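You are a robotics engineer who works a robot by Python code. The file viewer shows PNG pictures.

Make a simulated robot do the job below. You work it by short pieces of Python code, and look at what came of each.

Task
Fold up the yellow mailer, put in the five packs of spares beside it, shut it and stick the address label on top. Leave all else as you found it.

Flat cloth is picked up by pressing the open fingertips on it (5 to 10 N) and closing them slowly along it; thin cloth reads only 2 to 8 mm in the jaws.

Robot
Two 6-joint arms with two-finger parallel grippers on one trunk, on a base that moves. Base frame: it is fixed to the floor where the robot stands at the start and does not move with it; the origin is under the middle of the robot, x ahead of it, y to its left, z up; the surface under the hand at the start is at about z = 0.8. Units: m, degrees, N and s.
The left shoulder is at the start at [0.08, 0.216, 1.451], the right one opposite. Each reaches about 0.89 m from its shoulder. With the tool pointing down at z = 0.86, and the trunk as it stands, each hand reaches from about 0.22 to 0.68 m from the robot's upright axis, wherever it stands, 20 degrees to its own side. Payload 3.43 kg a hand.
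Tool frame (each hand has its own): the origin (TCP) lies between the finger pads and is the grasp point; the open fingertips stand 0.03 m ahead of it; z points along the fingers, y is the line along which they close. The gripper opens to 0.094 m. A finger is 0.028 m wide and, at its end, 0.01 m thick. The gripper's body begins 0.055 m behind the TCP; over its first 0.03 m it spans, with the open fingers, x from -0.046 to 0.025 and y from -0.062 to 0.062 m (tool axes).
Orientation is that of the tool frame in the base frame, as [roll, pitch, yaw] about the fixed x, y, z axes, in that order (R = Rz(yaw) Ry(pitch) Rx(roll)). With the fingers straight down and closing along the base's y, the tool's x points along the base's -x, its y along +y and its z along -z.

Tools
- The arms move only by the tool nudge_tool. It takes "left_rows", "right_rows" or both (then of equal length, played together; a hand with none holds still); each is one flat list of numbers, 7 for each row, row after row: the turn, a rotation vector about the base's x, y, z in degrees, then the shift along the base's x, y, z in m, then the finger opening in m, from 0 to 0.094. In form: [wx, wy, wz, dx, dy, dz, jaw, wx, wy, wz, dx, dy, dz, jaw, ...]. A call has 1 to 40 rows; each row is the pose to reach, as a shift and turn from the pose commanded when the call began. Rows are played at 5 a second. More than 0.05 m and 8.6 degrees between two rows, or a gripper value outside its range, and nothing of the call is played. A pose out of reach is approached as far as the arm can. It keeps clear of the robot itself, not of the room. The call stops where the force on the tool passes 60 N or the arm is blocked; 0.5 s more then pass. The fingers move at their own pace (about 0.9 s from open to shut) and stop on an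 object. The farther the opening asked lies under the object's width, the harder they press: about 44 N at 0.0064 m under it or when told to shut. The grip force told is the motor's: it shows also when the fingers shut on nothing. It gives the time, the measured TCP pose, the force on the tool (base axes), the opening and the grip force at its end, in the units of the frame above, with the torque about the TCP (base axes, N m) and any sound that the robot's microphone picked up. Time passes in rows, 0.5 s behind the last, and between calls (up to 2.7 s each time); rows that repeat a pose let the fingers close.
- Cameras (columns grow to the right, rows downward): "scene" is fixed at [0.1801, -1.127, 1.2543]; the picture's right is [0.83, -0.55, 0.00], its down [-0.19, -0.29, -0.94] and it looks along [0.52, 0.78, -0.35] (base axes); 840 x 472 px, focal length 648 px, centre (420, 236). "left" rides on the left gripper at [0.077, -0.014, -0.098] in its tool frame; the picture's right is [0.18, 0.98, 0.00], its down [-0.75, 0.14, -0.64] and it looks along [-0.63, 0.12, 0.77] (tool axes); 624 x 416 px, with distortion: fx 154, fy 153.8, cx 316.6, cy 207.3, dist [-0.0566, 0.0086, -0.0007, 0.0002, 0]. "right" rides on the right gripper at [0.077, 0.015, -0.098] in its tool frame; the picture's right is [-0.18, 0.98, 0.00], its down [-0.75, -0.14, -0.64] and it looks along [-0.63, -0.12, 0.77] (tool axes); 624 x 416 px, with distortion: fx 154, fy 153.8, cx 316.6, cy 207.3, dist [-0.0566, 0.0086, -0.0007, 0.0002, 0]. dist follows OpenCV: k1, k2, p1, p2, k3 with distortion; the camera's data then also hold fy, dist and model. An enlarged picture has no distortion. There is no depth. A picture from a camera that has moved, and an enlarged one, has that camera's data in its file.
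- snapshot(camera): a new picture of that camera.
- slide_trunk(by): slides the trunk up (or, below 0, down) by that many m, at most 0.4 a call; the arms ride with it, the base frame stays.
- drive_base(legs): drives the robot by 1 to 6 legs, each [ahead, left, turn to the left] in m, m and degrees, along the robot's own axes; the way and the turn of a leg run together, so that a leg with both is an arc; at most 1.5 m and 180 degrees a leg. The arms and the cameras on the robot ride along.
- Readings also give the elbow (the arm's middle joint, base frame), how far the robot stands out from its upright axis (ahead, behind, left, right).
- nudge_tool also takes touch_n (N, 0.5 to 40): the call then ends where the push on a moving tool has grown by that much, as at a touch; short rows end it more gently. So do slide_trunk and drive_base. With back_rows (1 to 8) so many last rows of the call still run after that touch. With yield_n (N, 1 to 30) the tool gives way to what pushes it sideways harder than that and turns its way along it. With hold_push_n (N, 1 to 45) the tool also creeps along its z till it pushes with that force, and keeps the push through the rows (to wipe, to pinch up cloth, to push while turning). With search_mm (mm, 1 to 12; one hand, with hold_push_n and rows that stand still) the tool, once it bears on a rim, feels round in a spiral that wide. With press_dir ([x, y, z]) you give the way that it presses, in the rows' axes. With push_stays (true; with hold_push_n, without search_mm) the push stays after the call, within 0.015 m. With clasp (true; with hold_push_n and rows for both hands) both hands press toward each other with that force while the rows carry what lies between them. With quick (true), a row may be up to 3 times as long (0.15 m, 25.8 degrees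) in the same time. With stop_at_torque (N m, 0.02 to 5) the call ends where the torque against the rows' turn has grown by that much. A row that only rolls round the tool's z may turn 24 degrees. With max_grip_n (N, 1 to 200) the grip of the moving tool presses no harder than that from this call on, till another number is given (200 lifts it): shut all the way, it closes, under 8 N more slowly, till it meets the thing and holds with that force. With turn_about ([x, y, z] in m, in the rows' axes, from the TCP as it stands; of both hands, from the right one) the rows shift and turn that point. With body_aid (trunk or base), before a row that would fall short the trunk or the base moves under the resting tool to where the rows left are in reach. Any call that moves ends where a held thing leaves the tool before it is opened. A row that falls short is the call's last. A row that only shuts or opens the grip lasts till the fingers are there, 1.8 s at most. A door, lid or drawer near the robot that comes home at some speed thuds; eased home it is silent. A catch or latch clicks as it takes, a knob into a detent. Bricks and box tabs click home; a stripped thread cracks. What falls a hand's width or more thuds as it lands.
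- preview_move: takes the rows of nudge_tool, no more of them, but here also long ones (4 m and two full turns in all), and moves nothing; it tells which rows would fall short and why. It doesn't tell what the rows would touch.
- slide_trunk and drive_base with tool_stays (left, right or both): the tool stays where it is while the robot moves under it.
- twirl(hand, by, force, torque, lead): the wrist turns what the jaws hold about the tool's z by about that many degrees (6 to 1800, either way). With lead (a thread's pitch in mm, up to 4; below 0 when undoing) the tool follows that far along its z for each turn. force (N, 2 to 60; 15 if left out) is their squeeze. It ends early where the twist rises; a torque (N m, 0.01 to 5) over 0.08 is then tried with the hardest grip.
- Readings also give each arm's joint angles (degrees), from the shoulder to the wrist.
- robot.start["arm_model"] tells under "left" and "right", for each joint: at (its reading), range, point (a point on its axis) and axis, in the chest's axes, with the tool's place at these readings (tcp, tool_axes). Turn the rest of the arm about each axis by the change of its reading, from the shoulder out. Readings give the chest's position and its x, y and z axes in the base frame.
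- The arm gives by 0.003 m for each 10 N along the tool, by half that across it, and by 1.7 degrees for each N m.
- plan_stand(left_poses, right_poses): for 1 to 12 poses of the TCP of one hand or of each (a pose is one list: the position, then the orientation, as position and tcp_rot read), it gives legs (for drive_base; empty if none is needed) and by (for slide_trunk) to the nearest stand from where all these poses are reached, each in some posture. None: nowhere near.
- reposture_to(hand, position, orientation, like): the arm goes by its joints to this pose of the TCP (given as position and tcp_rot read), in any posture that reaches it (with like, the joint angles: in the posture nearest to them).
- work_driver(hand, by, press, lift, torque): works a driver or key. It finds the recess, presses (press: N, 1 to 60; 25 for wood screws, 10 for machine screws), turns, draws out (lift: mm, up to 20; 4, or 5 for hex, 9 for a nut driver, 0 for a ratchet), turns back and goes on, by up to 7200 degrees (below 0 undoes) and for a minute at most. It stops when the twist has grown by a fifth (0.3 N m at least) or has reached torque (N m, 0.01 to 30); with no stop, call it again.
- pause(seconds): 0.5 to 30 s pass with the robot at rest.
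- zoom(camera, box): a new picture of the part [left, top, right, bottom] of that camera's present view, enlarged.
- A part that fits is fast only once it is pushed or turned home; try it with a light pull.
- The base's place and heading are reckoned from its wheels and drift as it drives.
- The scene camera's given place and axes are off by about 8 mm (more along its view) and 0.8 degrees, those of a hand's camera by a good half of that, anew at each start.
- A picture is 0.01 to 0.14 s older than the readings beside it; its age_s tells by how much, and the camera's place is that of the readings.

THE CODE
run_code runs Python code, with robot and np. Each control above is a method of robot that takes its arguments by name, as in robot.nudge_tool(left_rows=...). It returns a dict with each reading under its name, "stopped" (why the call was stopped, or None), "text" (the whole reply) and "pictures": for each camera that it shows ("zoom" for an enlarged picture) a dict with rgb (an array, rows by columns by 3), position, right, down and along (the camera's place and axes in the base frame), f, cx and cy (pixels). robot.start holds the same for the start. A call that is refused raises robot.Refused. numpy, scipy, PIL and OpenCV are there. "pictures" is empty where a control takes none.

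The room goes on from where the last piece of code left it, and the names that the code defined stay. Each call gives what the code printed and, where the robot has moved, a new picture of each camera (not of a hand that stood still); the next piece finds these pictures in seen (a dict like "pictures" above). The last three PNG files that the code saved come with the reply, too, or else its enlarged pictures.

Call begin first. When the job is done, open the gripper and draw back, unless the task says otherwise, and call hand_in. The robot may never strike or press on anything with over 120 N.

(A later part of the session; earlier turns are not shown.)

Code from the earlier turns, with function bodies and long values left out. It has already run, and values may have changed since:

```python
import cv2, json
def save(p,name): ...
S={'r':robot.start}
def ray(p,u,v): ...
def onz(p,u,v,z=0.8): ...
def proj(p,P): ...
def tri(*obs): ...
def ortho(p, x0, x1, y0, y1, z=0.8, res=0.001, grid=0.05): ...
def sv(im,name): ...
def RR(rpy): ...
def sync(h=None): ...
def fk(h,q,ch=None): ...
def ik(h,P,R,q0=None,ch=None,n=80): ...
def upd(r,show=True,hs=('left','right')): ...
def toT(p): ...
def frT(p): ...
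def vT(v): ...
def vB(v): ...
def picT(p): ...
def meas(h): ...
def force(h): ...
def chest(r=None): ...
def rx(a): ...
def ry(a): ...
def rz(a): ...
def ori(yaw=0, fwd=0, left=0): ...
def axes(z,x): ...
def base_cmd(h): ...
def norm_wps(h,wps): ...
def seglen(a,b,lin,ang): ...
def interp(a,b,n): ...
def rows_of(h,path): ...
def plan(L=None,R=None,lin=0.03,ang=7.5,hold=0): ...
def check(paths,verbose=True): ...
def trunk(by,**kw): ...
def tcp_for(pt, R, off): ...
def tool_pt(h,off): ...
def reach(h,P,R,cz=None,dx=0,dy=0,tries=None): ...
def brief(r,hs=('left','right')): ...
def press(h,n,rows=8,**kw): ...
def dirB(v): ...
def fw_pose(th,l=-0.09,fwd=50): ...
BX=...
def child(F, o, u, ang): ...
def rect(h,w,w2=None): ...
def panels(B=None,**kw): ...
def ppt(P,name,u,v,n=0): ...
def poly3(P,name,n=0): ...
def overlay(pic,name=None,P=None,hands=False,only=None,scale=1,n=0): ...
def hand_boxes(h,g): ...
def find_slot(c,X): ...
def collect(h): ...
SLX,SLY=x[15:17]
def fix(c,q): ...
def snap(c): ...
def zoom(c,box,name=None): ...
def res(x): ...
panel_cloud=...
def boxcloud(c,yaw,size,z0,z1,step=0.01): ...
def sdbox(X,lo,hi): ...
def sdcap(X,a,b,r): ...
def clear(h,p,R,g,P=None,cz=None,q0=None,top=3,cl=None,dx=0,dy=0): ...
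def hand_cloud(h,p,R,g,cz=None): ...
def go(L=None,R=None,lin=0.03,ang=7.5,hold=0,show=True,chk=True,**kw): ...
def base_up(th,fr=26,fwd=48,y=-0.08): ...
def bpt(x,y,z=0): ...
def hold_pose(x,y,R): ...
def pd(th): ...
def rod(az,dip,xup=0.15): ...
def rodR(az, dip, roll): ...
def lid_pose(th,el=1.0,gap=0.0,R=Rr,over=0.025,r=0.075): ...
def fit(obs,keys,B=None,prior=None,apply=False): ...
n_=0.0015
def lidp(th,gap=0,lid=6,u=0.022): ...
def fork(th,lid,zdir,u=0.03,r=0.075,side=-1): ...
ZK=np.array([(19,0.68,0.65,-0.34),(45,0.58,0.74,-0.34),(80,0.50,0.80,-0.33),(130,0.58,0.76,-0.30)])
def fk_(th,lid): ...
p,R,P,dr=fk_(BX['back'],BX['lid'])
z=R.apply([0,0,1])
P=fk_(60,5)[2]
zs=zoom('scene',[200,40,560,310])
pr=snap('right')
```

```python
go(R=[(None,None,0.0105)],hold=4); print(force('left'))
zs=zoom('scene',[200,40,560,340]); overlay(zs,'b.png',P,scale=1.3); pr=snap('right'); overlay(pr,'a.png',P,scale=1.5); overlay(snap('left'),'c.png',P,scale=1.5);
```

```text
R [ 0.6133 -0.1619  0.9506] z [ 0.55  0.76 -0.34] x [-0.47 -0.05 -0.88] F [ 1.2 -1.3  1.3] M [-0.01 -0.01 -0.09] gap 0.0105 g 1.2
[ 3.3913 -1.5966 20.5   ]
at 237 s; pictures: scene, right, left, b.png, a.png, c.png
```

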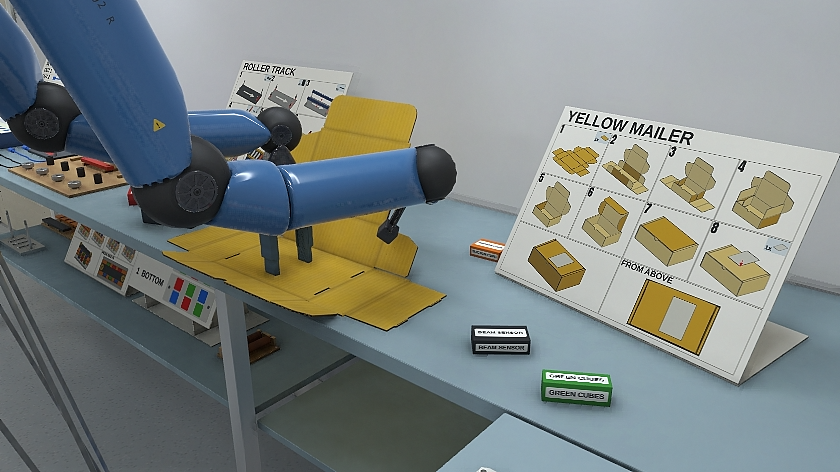

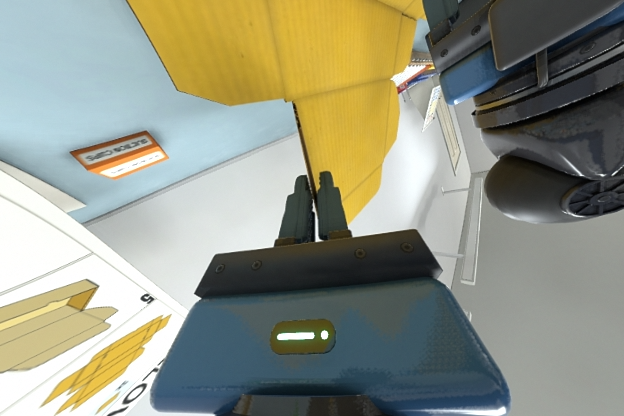

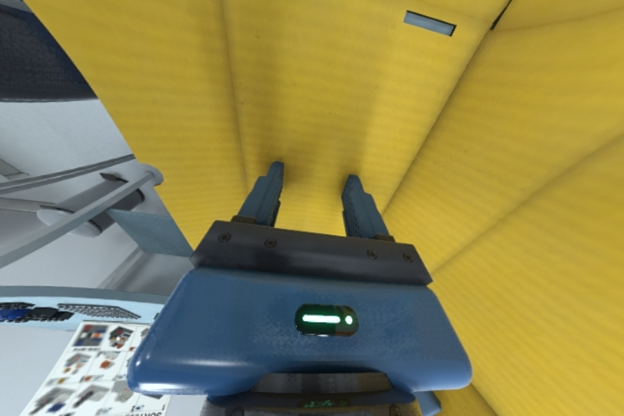

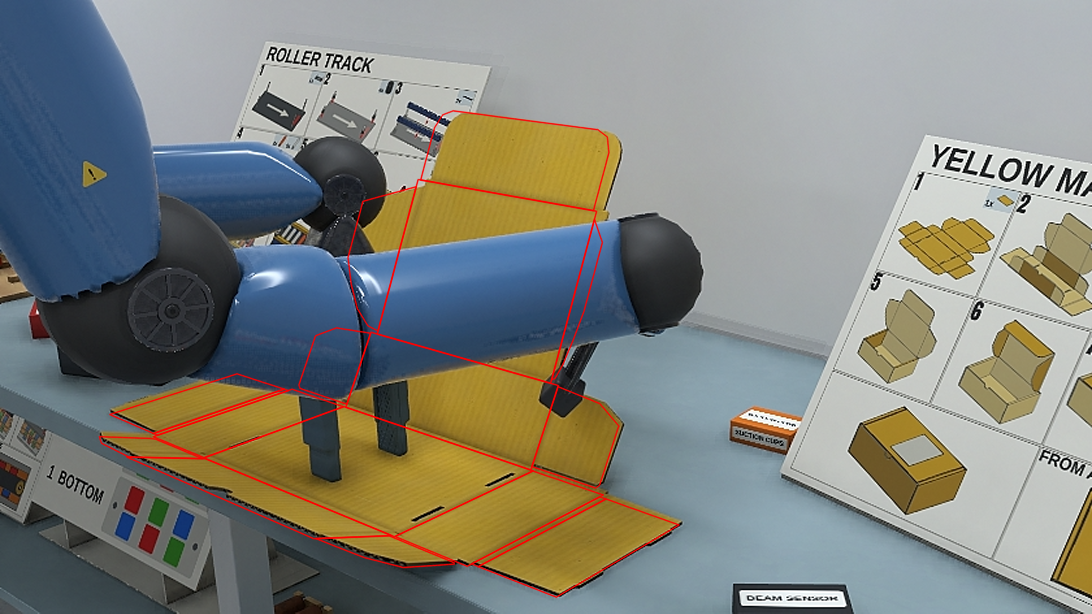

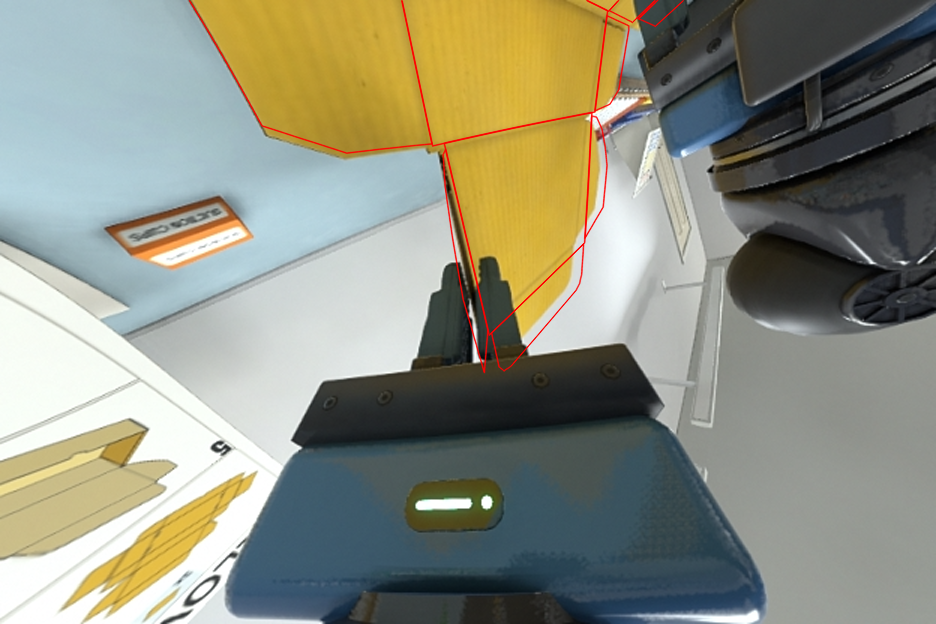

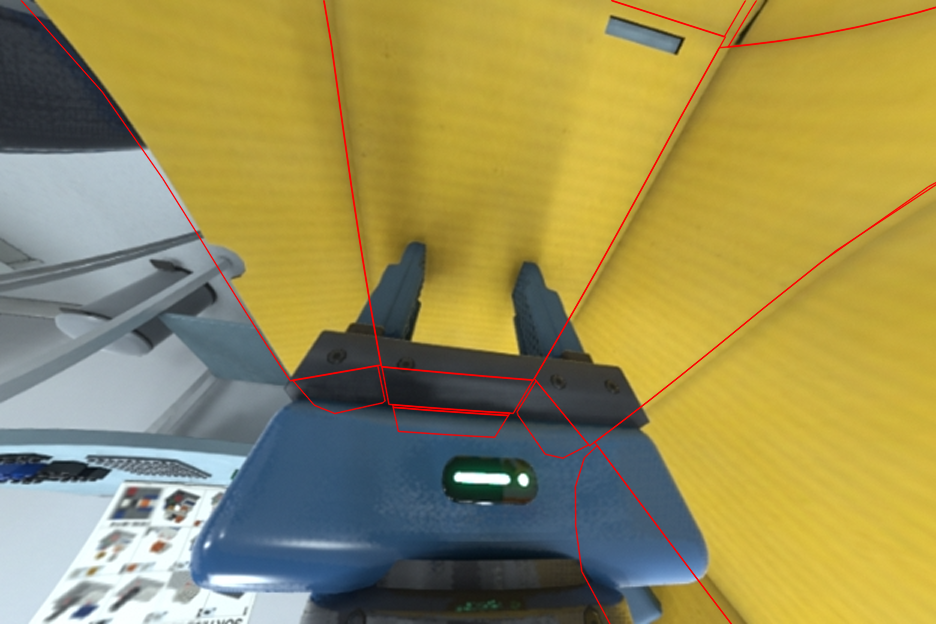

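```python
BX['c']=BX['c']+[0.0025,0,0]
print(clear('left',*meas('left'),0.06,fk_(88,3)[2],top=4))
go(R=[fk_(t,3)[:2] for t in(66,72,80,88)],lin=0.008,ang=4,hold=5)
zs=zoom('scene',[200,20,560,340]); overlay(zs,'b.png',fk_(88,3)[2],scale=1.3)
go(R=[fk_(t,l)[:2] for t,l in((80,2),(70,1),(60,0))],lin=0.01,ang=5,hold=2)
for yaw,fwd,x,y in((0,35,-0.035,0.03),(0,40,-0.035,0.03),(-10,40,-0.035,0.03),(0,40,-0.03,0.05)):
    hp=hold_pose(x,y,ori(0,fwd))
    cl=panel_cloud(panels(back=120,lid=5,dR=30)); cl.pop('base')
    print(yaw,fwd,x,clear('left',*hp,0.094,cl=cl,top=7), clear('right',*fk_(120,5)[:2],0.01,cl={'L':hand_cloud('left',*hp,0.094)},top=2))
```

```text
(np.float64(0.0), [-29, 19, 0, 70, 0, -89, -60], {'f': (0, 'base'), 'F': (25, 'base'), 'fore': (31, 'tuck'), 'house': (32, 'lid')})
  R [ 0.551  -0.1709  0.9638] z [ 0.52  0.79 -0.33] x [-0.17 -0.28 -0.95] F [ 1.6 -5.  -4. ] M [-0.06  0.03 -0.25] gap 0.0116 g 5.7
  R [ 0.6069 -0.1643  0.958 ] z [ 0.54  0.78 -0.33] x [-0.44 -0.08 -0.89] F [ 0.9 -0.4 -0.3] M [-0.04  0.03  0.01] gap 0.0101 g 0.2
  STOPPED stopped in row 9 (right hand): the held thing left the tool; the commanded pose is now the measured one
Traceback (most recent call last):
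  File "code54", line 6, in <module>
    go(R=[fk_(t,l)[:2] for t,l in((80,2),(70,1),(60,0))],lin=0.01,ang=5,hold=2)
    ~~^^^^^^^^^^^^^^^^^^^^^^^^^^^^^^^^^^^^^^^^^^^^^^^^^^^^^^^^^^^^^^^^^^^^^^^^^
  File "code33", line 21, in go
    brief(r,tuple(paths)); raise RuntimeError('fell short or stopped')
                           ^^^^^^^^^^^^^^^^^^^^^^^^^^^^^^^^^^^^^^^^^^^
RuntimeError: fell short or stopped
at 243 s; pictures: scene, right, b.png
```

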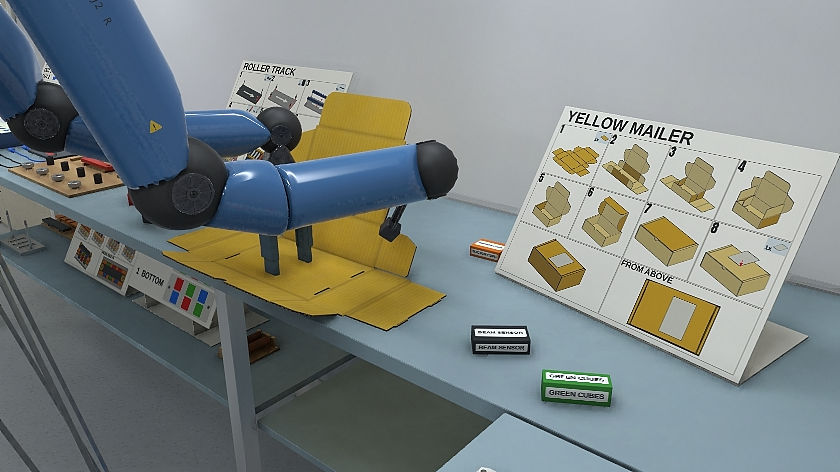

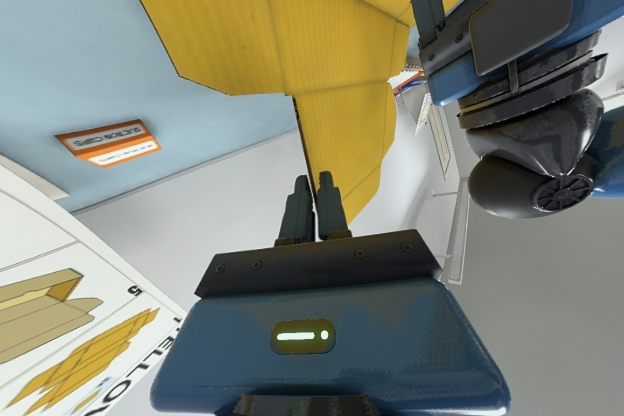

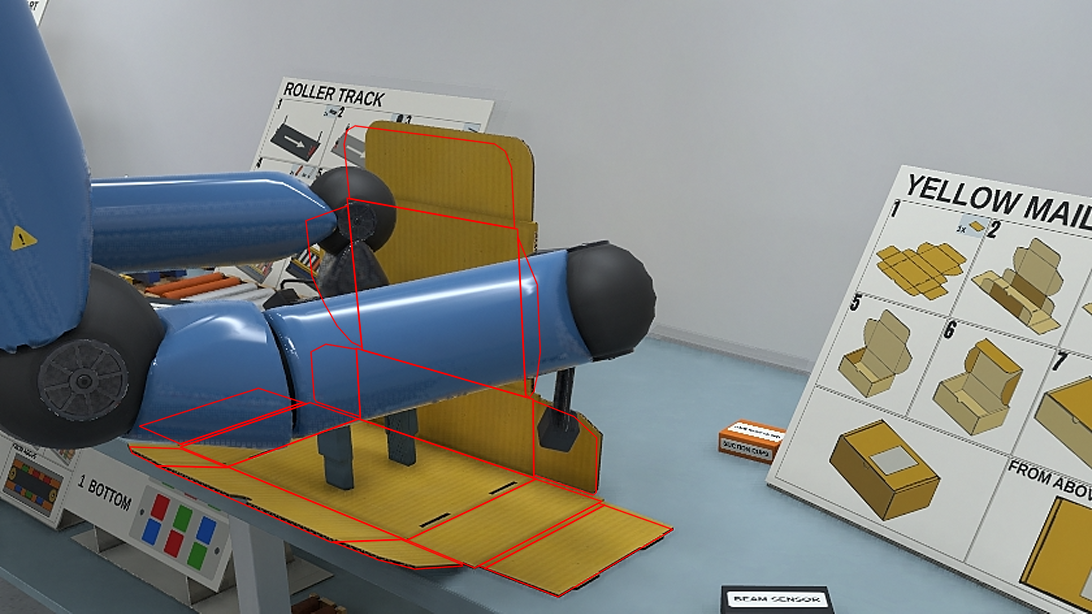

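```python
go(R=[(None,None,0.014)],hold=2)
for yaw,fwd,x,y in((0,35,-0.035,0.03),(0,40,-0.035,0.03),(0,35,-0.04,0.05)):
    hp=hold_pose(x,y,ori(0,fwd))
    cl=panel_cloud(panels(back=120,lid=3,dR=30)); cl.pop('base')
    print(yaw,fwd,x,clear('left',*hp,0.094,cl=cl,top=8), clear('right',*fk_(120,3)[:2],0.01,cl={'L':hand_cloud('left',*hp,0.094)},top=2))
```

```text
R [ 0.6069 -0.1633  0.9596] z [ 0.54  0.77 -0.33] x [-0.44 -0.08 -0.89] F [ 0.4 -0.6 -0.5] M [-0.03  0.03 -0.04] gap 0.0141 g 1.1
0 35 -0.035 (np.float64(0.0), [-39, -5, 0, 94, -24, -63, 45], {'f': (3, 'table'), 'F': (23, 'table'), 'bbox': (29, 'lid'), 'cam': (36, 'front'), 'body': (46, 'lid'), 'fore': (46, 'tuck'), 'wr': (53, 'lid'), 'house': (53, 'lid')}) (np.float64(0.0), [22, -8, 0, 96, 72, -76, -119], {'cam': (59, 'table'), 'f': (91, 'L')})
0 40 -0.035 (np.float64(0.0), [-41, -7, 0, 94, -30, -59, 50], {'f': (3, 'table'), 'F': (22, 'table'), 'cam': (30, 'front'), 'bbox': (38, 'lid'), 'body': (43, 'front'), 'house': (54, 'front'), 'brk': (65, 'front'), 'fore': (66, 'tuck')}) (np.float64(0.0), [22, -8, 0, 96, 72, -76, -119], {'cam': (59, 'table'), 'f': (94, 'L')})
0 35 -0.04 (np.float64(0.0), [-37, -8, 0, 97, -23, -62, 43], {'f': (3, 'table'), 'F': (21, 'oL'), 'bbox': (33, 'lid'), 'cam': (39, 'front'), 'body': (48, 'front'), 'fore': (51, 'tuck'), 'wr': (57, 'lid'), 'house': (58, 'lid')}) (np.float64(0.0), [22, -8, 0, 96, 72, -76, -119], {'cam': (59, 'table'), 'brk': (98, 'table')})
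at 244 s; pictures: scene, right
```

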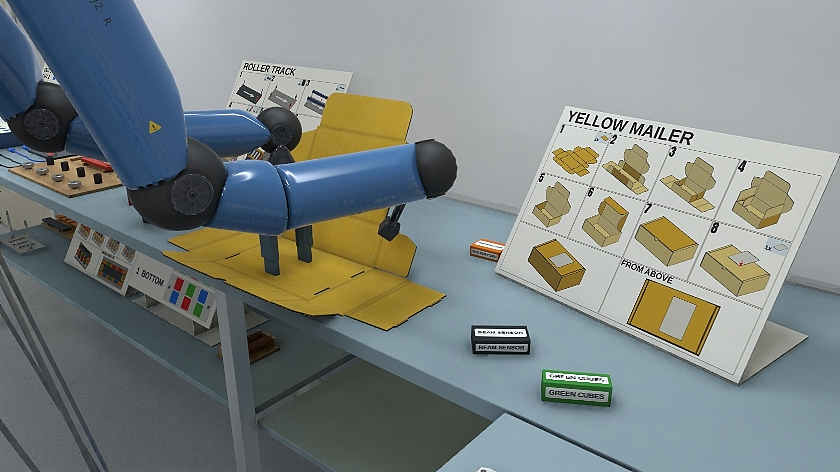

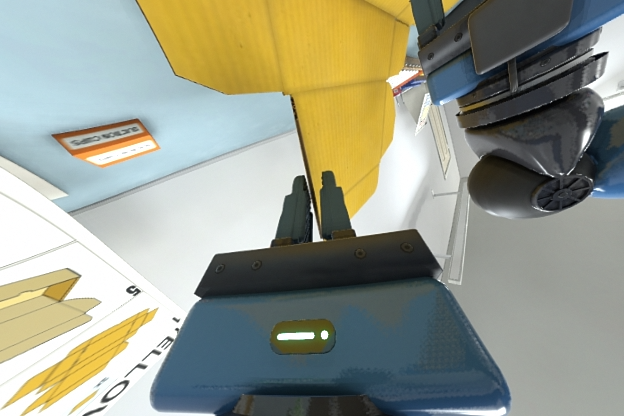

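```python
hp,Rh=hold_pose(-0.028,0.01,ori(0,35))
go(L=[(meas('left')[0]+[0,0,0.03],None),(hp+[0,0,0.04],ori(-45,15)),(hp+[0,0,0.03],Rh,0.094),(hp+[0,0,0.008],Rh)],hold=1)
go(L=[(hp+[0,0,-0.01],Rh)],lin=0.002,touch_n=3)
press('left',28,press_dir=[0,0,-1])
go(R=[fk_(t,1)[:2] for t in(72,80,90,100,108,115)],lin=0.008,ang=4,hold=5); print(force('left'))
zs=zoom('scene',[160,20,520,340]); overlay(zs,'b.png',fk_(115,1)[2],scale=1.3); overlay(snap('right'),'a.png',fk_(115,1)[2],scale=1.5);
```

```text
L [ 0.45   -0.007   0.8396] z [ 0.57 -0.01 -0.82] x [-0.82  0.   -0.58] F [-0.8 -0.2  0.4] M [ 0.    0.   -0.01] gap 0.094 g 0.1
  L [ 0.4539 -0.0091  0.8357] z [ 0.57  0.   -0.82] x [-0.82 -0.01 -0.57] F [0.2 0.  0.6] M [ 0.03 -0.01  0.  ] gap 0.094 g 0.0
  STOPPED stopped in row 5 (left hand): the force on the tool changed by as much as was asked; the commanded pose now li
  L [ 0.452  -0.0076  0.835 ] z [ 0.59  0.01 -0.81] x [-0.81 -0.01 -0.59] F [-0.8  6.2 29.5] M [ 0.16 -0.14  0.01] gap 0.0939 g 0.1
  R [ 0.4846 -0.1728  0.9473] z [ 0.56  0.77 -0.31] x [ 0.17 -0.47 -0.87] F [0.4 0.3 0.9] M [ 0.02  0.02 -0.01] gap 0.0139 g 0.0
[ 0.1837  5.3569 27.5   ]
at 257 s; pictures: scene, right, left, b.png, a.png
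```

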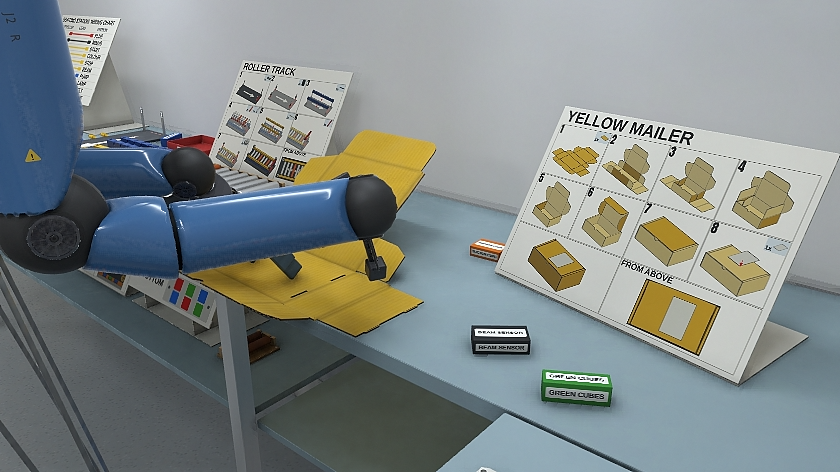

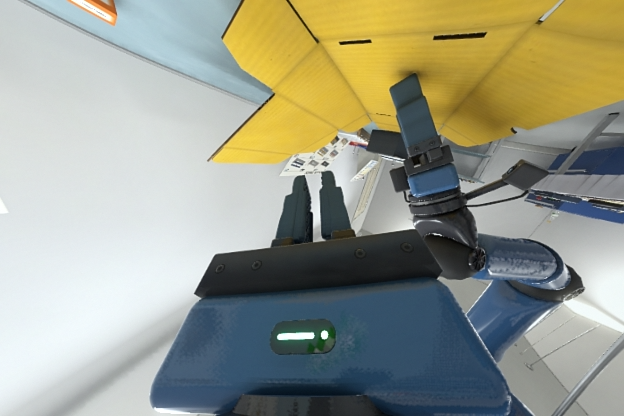

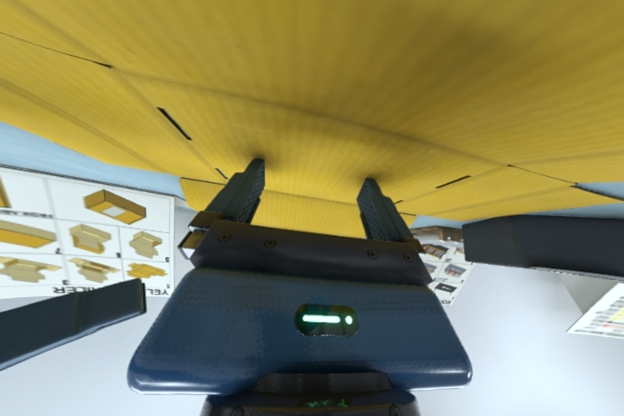

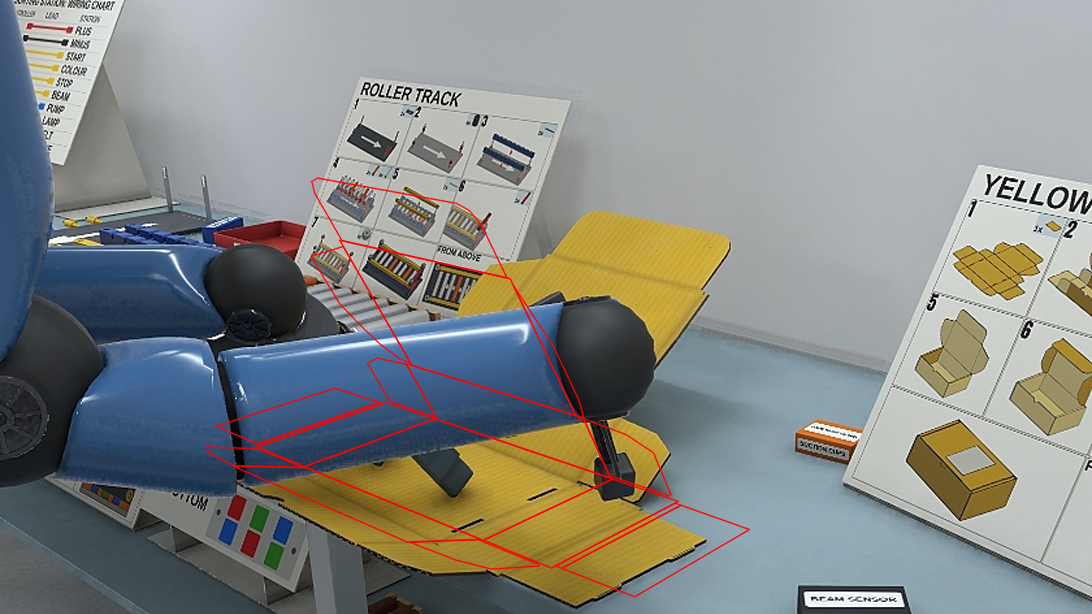

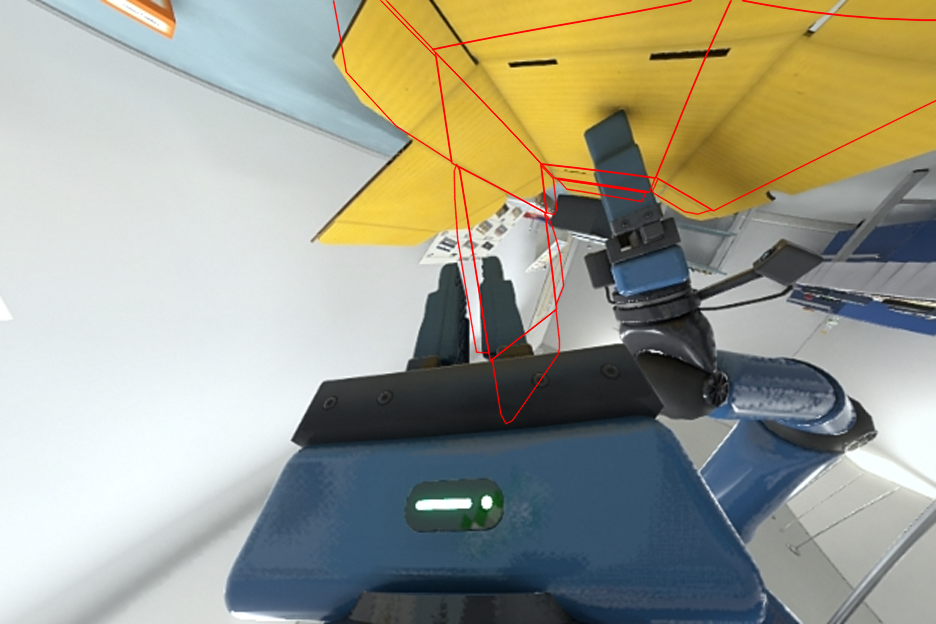

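```python
S['keep_right']=False
go(R=[([0.46,-0.26,0.97],None),([0.47,-0.27,0.98],ori(0,20,15),0.0)])
zs=zoom('scene',[160,110,480,340],'b.png'); pr=snap('right'); sv(cv2.resize(np.asarray(pr['rgb'])[:260,200:],None,fx=3,fy=3,interpolation=cv2.INTER_CUBIC),'a.png')
```

```text
R [ 0.4696 -0.2678  0.9801] z [ 0.35  0.24 -0.91] x [-0.94  0.09 -0.33] F [-0.1  0.1  0.6] M [-0.03 -0.02  0.01] gap 0.0001 g 33.8
at 260 s; pictures: scene, right, b.png, a.png
```

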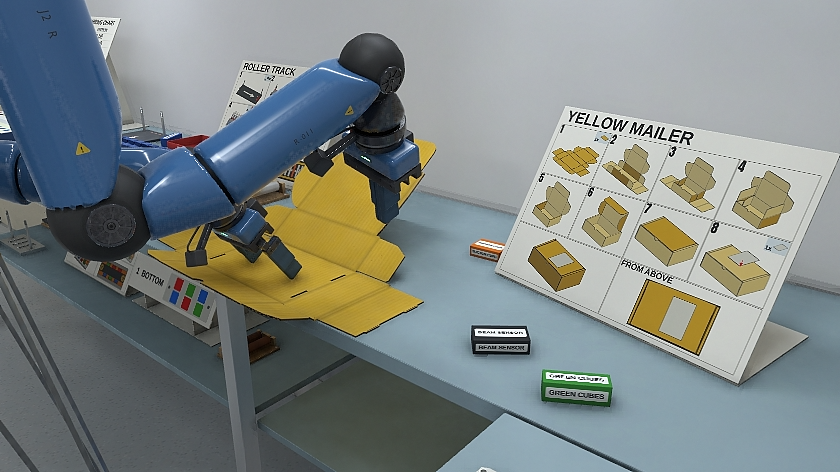

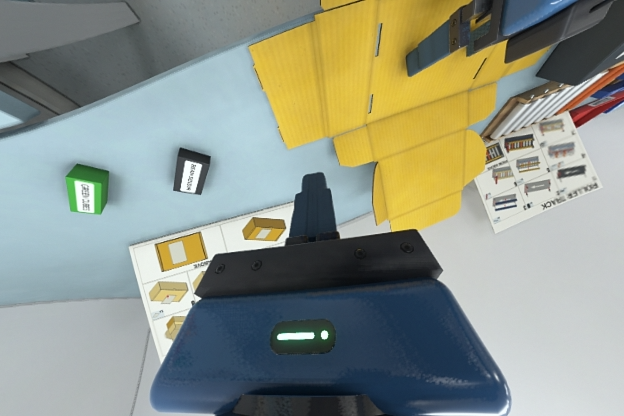

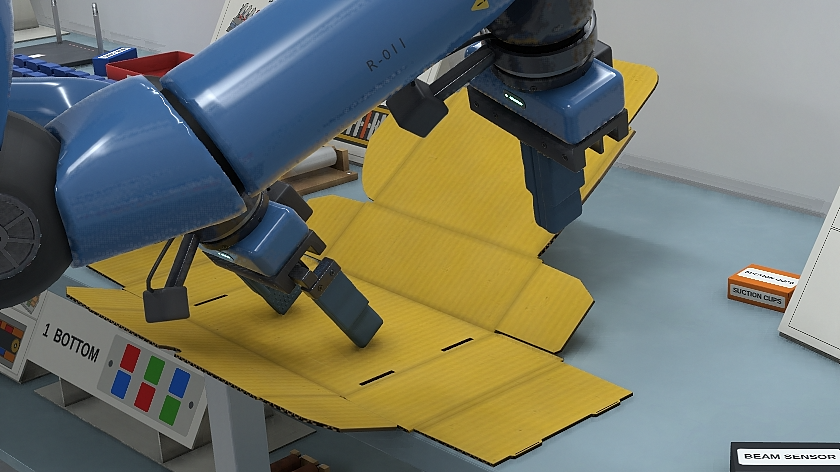

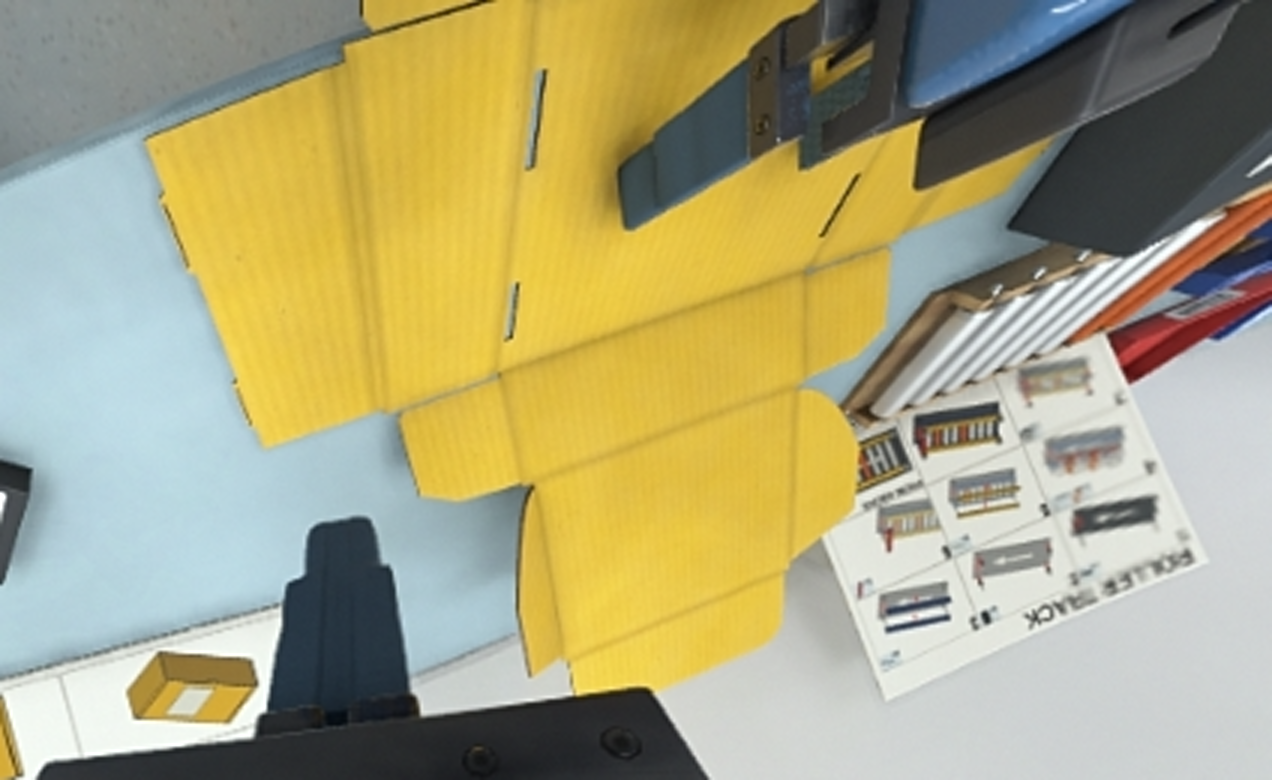

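```python
def c3(u,v): return (200+(u-1)/3,(v-1)/3)
D=fit([(pr,'base',(SLX,-SLY,n_),c3(512,311)),(pr,'base',(-SLX,-SLY,n_),c3(536,119)),(pr,'base',(SLX,SLY,n_),c3(840,205)),(pr,'lid',(0.149,-0.1085,n_),c3(568,660)),(pr,'lid',(0.149,0.1085,n_),c3(789,568)),(pr,'eBR',(0.072,0.056,n_),c3(420,493)),(pr,'dR',(0.066,0.119,0),c3(531,677)),
(zs,'base',(-SLX,SLY,n_),(211,300)),(zs,'base',(-SLX,-SLY,n_),(377,378)),(zs,'base',(SLX,-SLY,n_),(457,344)),(zs,'tuck',(0.063,-0.099,0),(657,73)),(zs,'eBR',(0.072,0.056,n_),(594,300)),(zs,'eFR',(0.072,-0.056,0),(397,429))],['back','lid','dR','cx','cy','yaw','front'],B=dict(BX,back=45),apply=True)
overlay(zs,'b.png',scale=1.3);
```

```text
{'back': 37.8, 'lid': -1.7, 'dR': 40.8, 'cx': 0.4742, 'cy': -0.0062, 'yaw': 0.8, 'front': 30.8} err mm [ 4.9  6.7  4.2  0.6  6.4  5.4  0.   4.8  7.5  6.   2.5  4.6 24.6]
at 260 s; pictures: b.png
```

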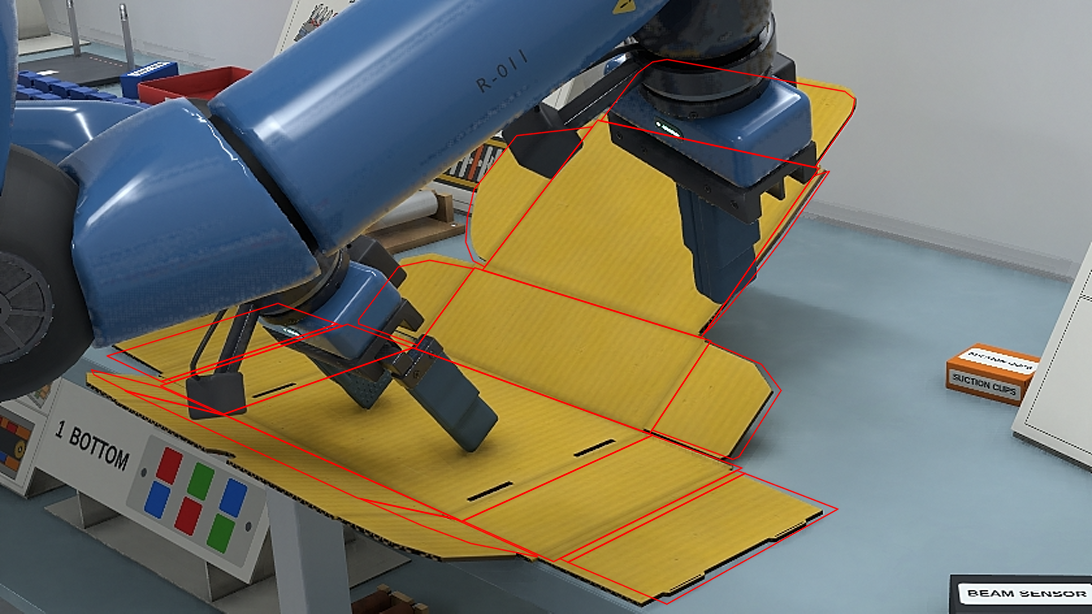

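```python
D=fit([(pr,'base',(SLX,-SLY,n_),c3(512,311)),(pr,'base',(-SLX,-SLY,n_),c3(536,119)),(pr,'base',(SLX,SLY,n_),c3(840,205)),(pr,'lid',(0.149,-0.1085,n_),c3(568,660)),(pr,'lid',(0.149,0.1085,n_),c3(789,568)),(pr,'eBR',(0.072,0.056,n_),c3(420,493)),(pr,'dR',(0.066,0.119,0),c3(531,677)),
(zs,'base',(-SLX,SLY,n_),(211,300)),(zs,'base',(-SLX,-SLY,n_),(377,378)),(zs,'base',(SLX,-SLY,n_),(457,344)),(zs,'tuck',(0.063,-0.099,0),(657,73)),(zs,'eBR',(0.072,0.056,n_),(594,300)),(zs,'eFR',(0.072,-0.056,0),(340,430))],['back','lid','dR','cx','cy','yaw','front'],apply=True)
overlay(zs,'b.png',scale=1.3);
r=robot.pause(seconds=20); upd(r); zs2=zoom('scene',[160,110,480,340]); overlay(zs2,'c.png',scale=1.3);
```

```text
{'back': 37.6, 'lid': -0.2, 'dR': 41.3, 'cx': 0.4747, 'cy': -0.001, 'yaw': -1.4, 'front': 21.1} err mm [1.1 0.7 2.9 1.6 2.5 0.5 0.7 2.  0.6 1.1 1.6 1.2 0.4]
  L [ 0.4524 -0.0079  0.835 ] z [ 0.59  0.01 -0.81] x [-0.81 -0.01 -0.59] F [ 0.4  5.5 27.7] M [ 0.23 -0.16  0.06] gap 0.094 g 0.0
  R [ 0.4697 -0.2682  0.9802] z [ 0.35  0.24 -0.91] x [-0.94  0.09 -0.34] F [ 1.3 -0.3  0.6] M [-0.01  0.01  0.  ] gap 0.0001 g 34.5
at 280 s; pictures: scene, b.png, c.png
```

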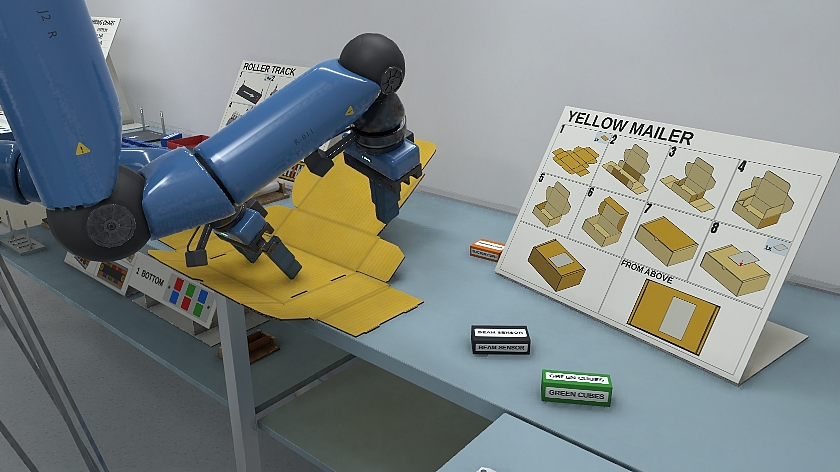

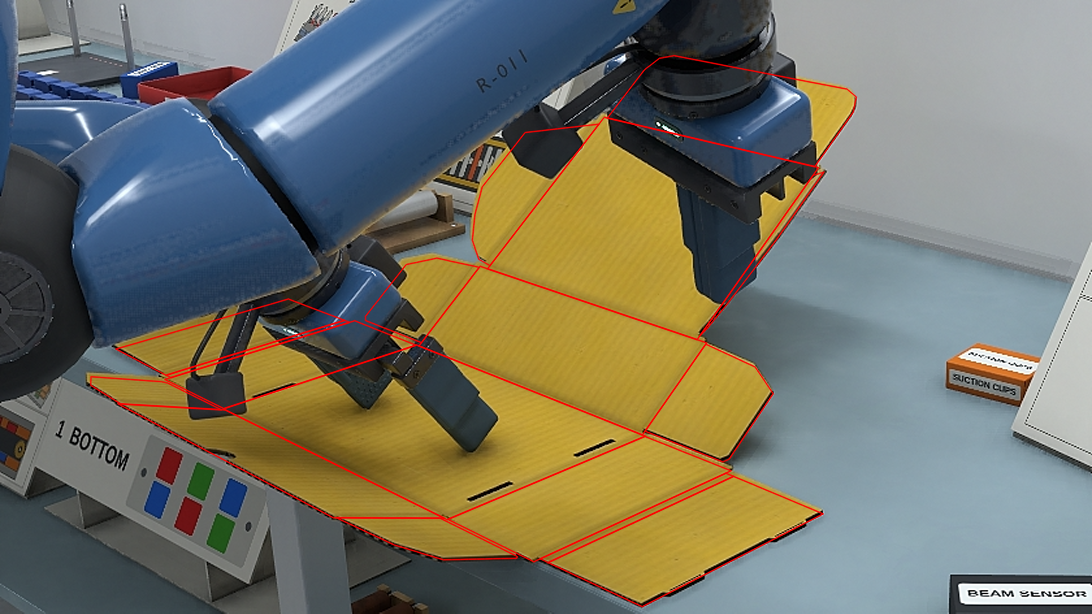

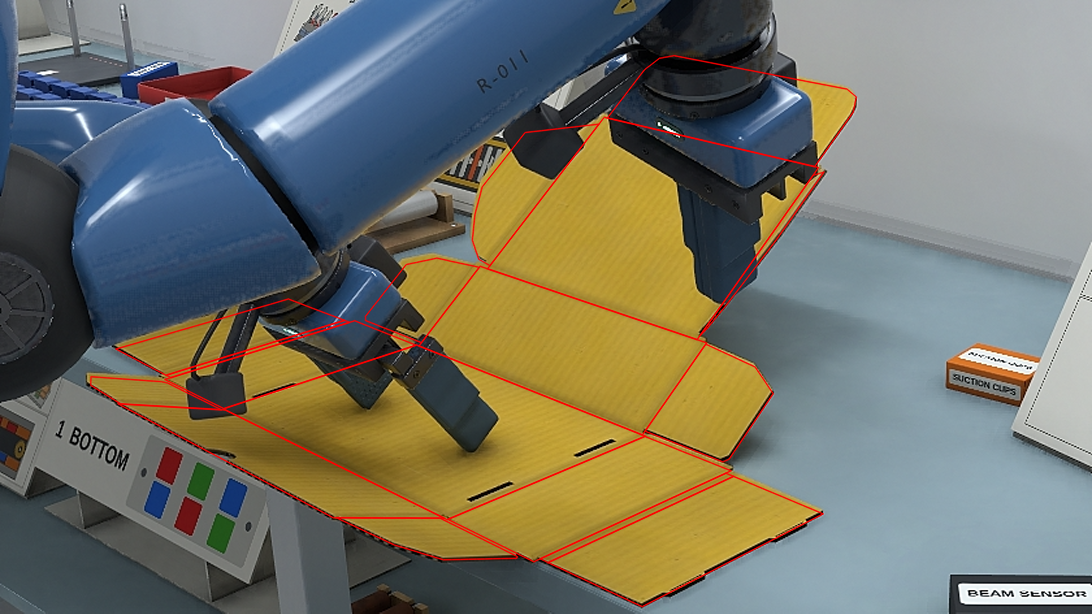

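```python
def holdat(h,x,y,R,j,n,via=None,up=0.035):
    hp,_=hold_pose(x,y,R); k='L' if h=='left' else 'R'
    if force(h)[2]>3: go(**{k:[(meas(h)[0]+[0,0,0.004],None),(meas(h)[0]+[0,0,up],None)]},lin=0.012,show=False)
    go(**{k:(via or [])+[(hp+[0,0,up],R,j),(hp+[0,0,0.007],R)]},hold=1,show=False)
    go(**{k:[(hp+[0,0,-0.008],R)]},lin=0.002,touch_n=3,show=False)
    press(h,n,press_dir=[0,0,-1])
def fwp(th,y=-0.07,r=0.058,gap=0.0):
    fwd=np.interp(th,[20,70,110,150,170],[42,42,28,5,0]); lf=np.interp(th,[20,70,110],[0,0,14])
    R=rz(BX['yaw'])*ori(90,fwd,lf); P=panels(front=th); n=P['front'][0][:3,2]
    C=np.array([[sx*0.014,sy*0.01,0.03] for sx in(-1,1) for sy in(-1,1)]); d=R.apply(C)@n; w=np.exp((d-d.max())/0.001); off=(C*w[:,None]).sum(0)/w.sum()
    return tcp_for(ppt(P,'front',r,-y,-0.0015-gap),R,off),R,P
hp,Rh=hold_pose(0.045,0.055,ori(-1.4))
LC={'L':hand_cloud('left',hp,Rh,0.094)}
print(clear('left',hp,Rh,0.094,panels(front=100),top=5))
for th in(0,20,50,90,120,150,165):
    p,R,P=fwp(th); print(th,np.round(p,3),clear('right',p,R,0,P,top=3),clear('right',p,R,0,cl=LC,top=2)[2])
holdat('left',0.045,0.055,ori(-1.4),0.094,28)
p,R,_=fwp(-5)
go(R=[([0.40,-0.18,0.95],ori(45,35)),(p+[-0.025,-0.02,0.08],R),(p+[-0.025,-0.01,0.03],R),(p+[-0.015,0,0.0],R),(p,R)],hold=1)
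```

```text
(np.float64(0.0), [-20, 20, 0, 69, 0, -89, 19], {'f': (0, 'base'), 'F': (25, 'base'), 'cam': (41, 'front'), 'body': (58, 'back'), 'bbox': (63, 'lid')})
0 [ 0.311 -0.067  0.816] (np.float64(0.0001), [-57, -26, 0, 104, -41, -61, -17], {'f': (-4, 'front'), 'F': (11, 'front'), 'body': (71, 'front')}) {'f': (53, 'table'), 'F': (70, 'table')}
20 [ 0.314 -0.067  0.836] (np.float64(0.0001), [-56, -26, 0, 109, -39, -63, -20], {'f': (-6, 'front'), 'F': (8, 'front'), 'body': (68, 'front')}) {'f': (54, 'table'), 'F': (76, 'table')}
50 [ 0.331 -0.068  0.861] (np.float64(0.0), [-52, -26, 0, 113, -37, -64, -27], {'f': (0, 'front'), 'F': (7, 'front'), 'body': (67, 'front')}) {'f': (56, 'table'), 'F': (81, 'table')}
90 [ 0.37  -0.071  0.878] (np.float64(0.0), [-36, -22, 0, 116, -17, -63, -47], {'f': (0, 'front'), 'F': (11, 'front'), 'body': (67, 'front')}) {'f': (48, 'table'), 'body': (63, 'L')}
120 [ 0.404 -0.062  0.879] (np.float64(0.0), [-24, -13, 0, 113, 3, -74, -62], {'f': (1, 'front'), 'F': (16, 'front'), 'body': (69, 'front')}) {'bbox': (41, 'L'), 'f': (45, 'table')}
150 [ 0.434 -0.064  0.863] (np.float64(0.0), [-17, 0, 0, 100, 12, -90, -70], {'f': (2, 'front'), 'F': (20, 'front'), 'body': (72, 'front')}) {'f': (30, 'table'), 'body': (32, 'L')}
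165 [ 0.442 -0.064  0.85 ] (np.float64(0.0), [-16, 3, 0, 94, 13, -91, -72], {'f': (2, 'front'), 'F': (23, 'front'), 'body': (76, 'front')}) {'f': (18, 'table'), 'body': (24, 'L')}
  L [0.5241 0.0523 0.8326] z [ 0. -0. -1.] x [-1.    0.03 -0.  ] F [-6.6  4.3 30.3] M [0.04 0.15 0.  ] gap 0.094 g 0.0
right hand would fall short: row 16, 17 (row 16: the arm would meet the robot's body; short by 0.016 m and 0.0 degrees; another posture of the arm reaches the last pose; with body_aid the robot looks for a place from which the rows are in reach)
Traceback (most recent call last):
  File "code60", line 20, in <module>
    go(R=[([0.40,-0.18,0.95],ori(45,35)),(p+[-0.025,-0.02,0.08],R),(p+[-0.025,-0.01,0.03],R),(p+[-0.015,0,0.0],R),(p,R)],hold=1)
    ~~^^^^^^^^^^^^^^^^^^^^^^^^^^^^^^^^^^^^^^^^^^^^^^^^^^^^^^^^^^^^^^^^^^^^^^^^^^^^^^^^^^^^^^^^^^^^^^^^^^^^^^^^^^^^^^^^^^^^^^^^^^
  File "code33", line 11, in go
    if 'short by' in pv['text'] or 'would meet' in pv['text']: print(pv['text']); raise RuntimeError('preview short')
                                                                                  ^^^^^^^^^^^^^^^^^^^^^^^^^^^^^^^^^^^
RuntimeError: preview short
at 287 s; pictures: scene, left
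```

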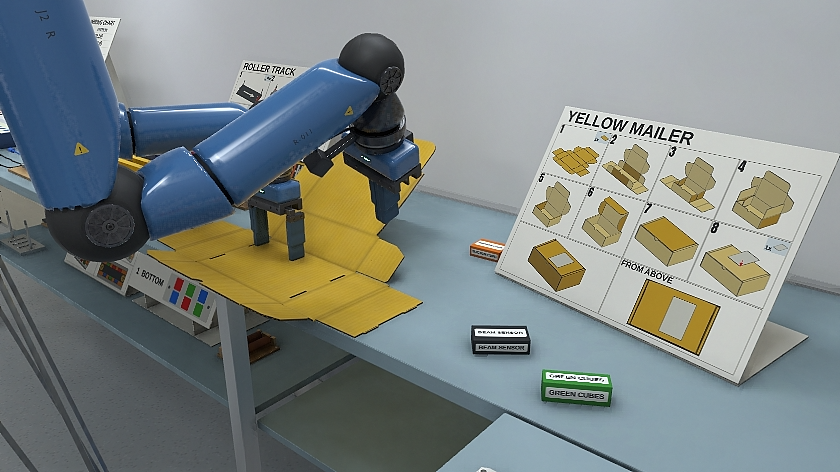

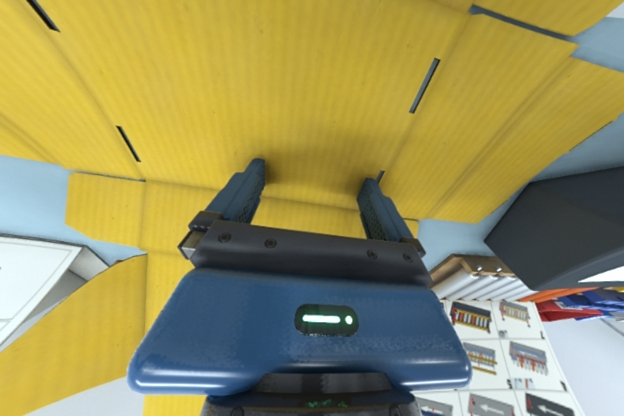

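```python
def fwp(th,y=-0.075,r=0.058,gap=0.0):
    fwd=np.interp(th,[20,70,110,150,170],[40,40,28,5,0]); lf=12
    R=rz(BX['yaw'])*ori(90,fwd,lf); P=panels(front=th); n=P['front'][0][:3,2]
    C=np.array([[sx*0.014,sy*0.01,0.03] for sx in(-1,1) for sy in(-1,1)]); d=R.apply(C)@n; w=np.exp((d-d.max())/0.001); off=(C*w[:,None]).sum(0)/w.sum()
    return tcp_for(ppt(P,'front',r,-y,-0.0015-gap),R,off),R,P
p,R,_=fwp(-3); print(clear('right',p,R,0), clear('right',p+[-0.022,-0.01,0.03],R,0))
go(R=[([0.40,-0.18,0.95],ori(45,35)),(p+[-0.022,-0.02,0.08],R),(p+[-0.022,-0.01,0.03],R),(p+[-0.015,0,0.0],R),(p,R)],hold=1)
S['keep_right']=True
for ths in((10,20,30,45),(55,65),(78,90)):
    go(R=[fwp(t)[:2] for t in ths],lin=0.006,hold=5)
zs=zoom('scene',[160,180,400,350]); overlay(zs,'a.png',fwp(90)[2],scale=1.2)
for t in (80,70,60,50,35):
    go(R=[fwp(t)[:2]],lin=0.006,hold=5)
zs=zoom('scene',[160,180,400,350]); overlay(zs,'b.png',fwp(45)[2],scale=1.2); pr=snap('right');overlay(pr,'c.png',fwp(45)[2],scale=1.5);
```

```text
(np.float64(0.0001), [-43, -31, 0, 106, -30, -42, -25], {'F': (5, 'front'), 'f': (12, 'front'), 'body': (45, 'front')}) (np.float64(0.0), [-47, -36, 0, 114, -31, -47, -22], {'f': (8, 'front'), 'F': (25, 'front'), 'body': (83, 'front')})
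  R [ 0.3115 -0.0895  0.8107] z [ 0.65  0.13 -0.75] x [-0.03 -0.98 -0.2 ] F [-0.5 -0.2 -0.9] M [ 0.01 -0.01  0.01] gap 0.0001 g 34.2
  R [ 0.3266 -0.0896  0.8543] z [ 0.65  0.13 -0.75] x [-0.03 -0.98 -0.2 ] F [-1.3 -3.8 -4. ] M [-0.05  0.1  -0.02] gap 0.0001 g 34.3
  R [ 0.3434 -0.0893  0.8659] z [ 0.65  0.13 -0.75] x [-0.03 -0.98 -0.2 ] F [-4.9 -3.5 -2.7] M [-0.1   0.14 -0.09] gap 0.0001 g 33.8
  R [ 0.369  -0.0775  0.8782] z [ 0.57  0.15 -0.81] x [-0.03 -0.98 -0.2 ] F [-3.5 -2.6 -0.9] M [-0.06  0.11 -0.03] gap 0.0001 g 33.7
  R [ 0.3587 -0.0814  0.8748] z [ 0.61  0.15 -0.78] x [-0.02 -0.98 -0.21] F [-2.   0.9  1.1] M [0.04 0.03 0.09] gap 0.0001 g 33.6
  R [ 0.348  -0.0878  0.8687] z [ 0.65  0.14 -0.75] x [-0.02 -0.98 -0.2 ] F [-1.2  0.8  0.4] M [0.02 0.02 0.02] gap 0.0001 g 34.0
  R [ 0.3395 -0.0886  0.8631] z [ 0.65  0.14 -0.75] x [-0.02 -0.98 -0.2 ] F [ 0.1 -0.1 -0.1] M [-0.01  0.02 -0.02] gap 0.0001 g 34.2
  R [ 0.3315 -0.0885  0.858 ] z [ 0.65  0.14 -0.75] x [-0.02 -0.98 -0.2 ] F [-0.  -0.7 -0.2] M [-0.01 -0.03  0.01] gap 0.0001 g 33.7
  R [ 0.3209 -0.0902  0.8456] z [ 0.65  0.14 -0.75] x [-0.03 -0.98 -0.2 ] F [-0.6 -0.2 -0.4] M [-0.04 -0.02 -0.01] gap 0.0001 g 34.2
at 307 s; pictures: scene, right, a.png, b.png, c.png
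```

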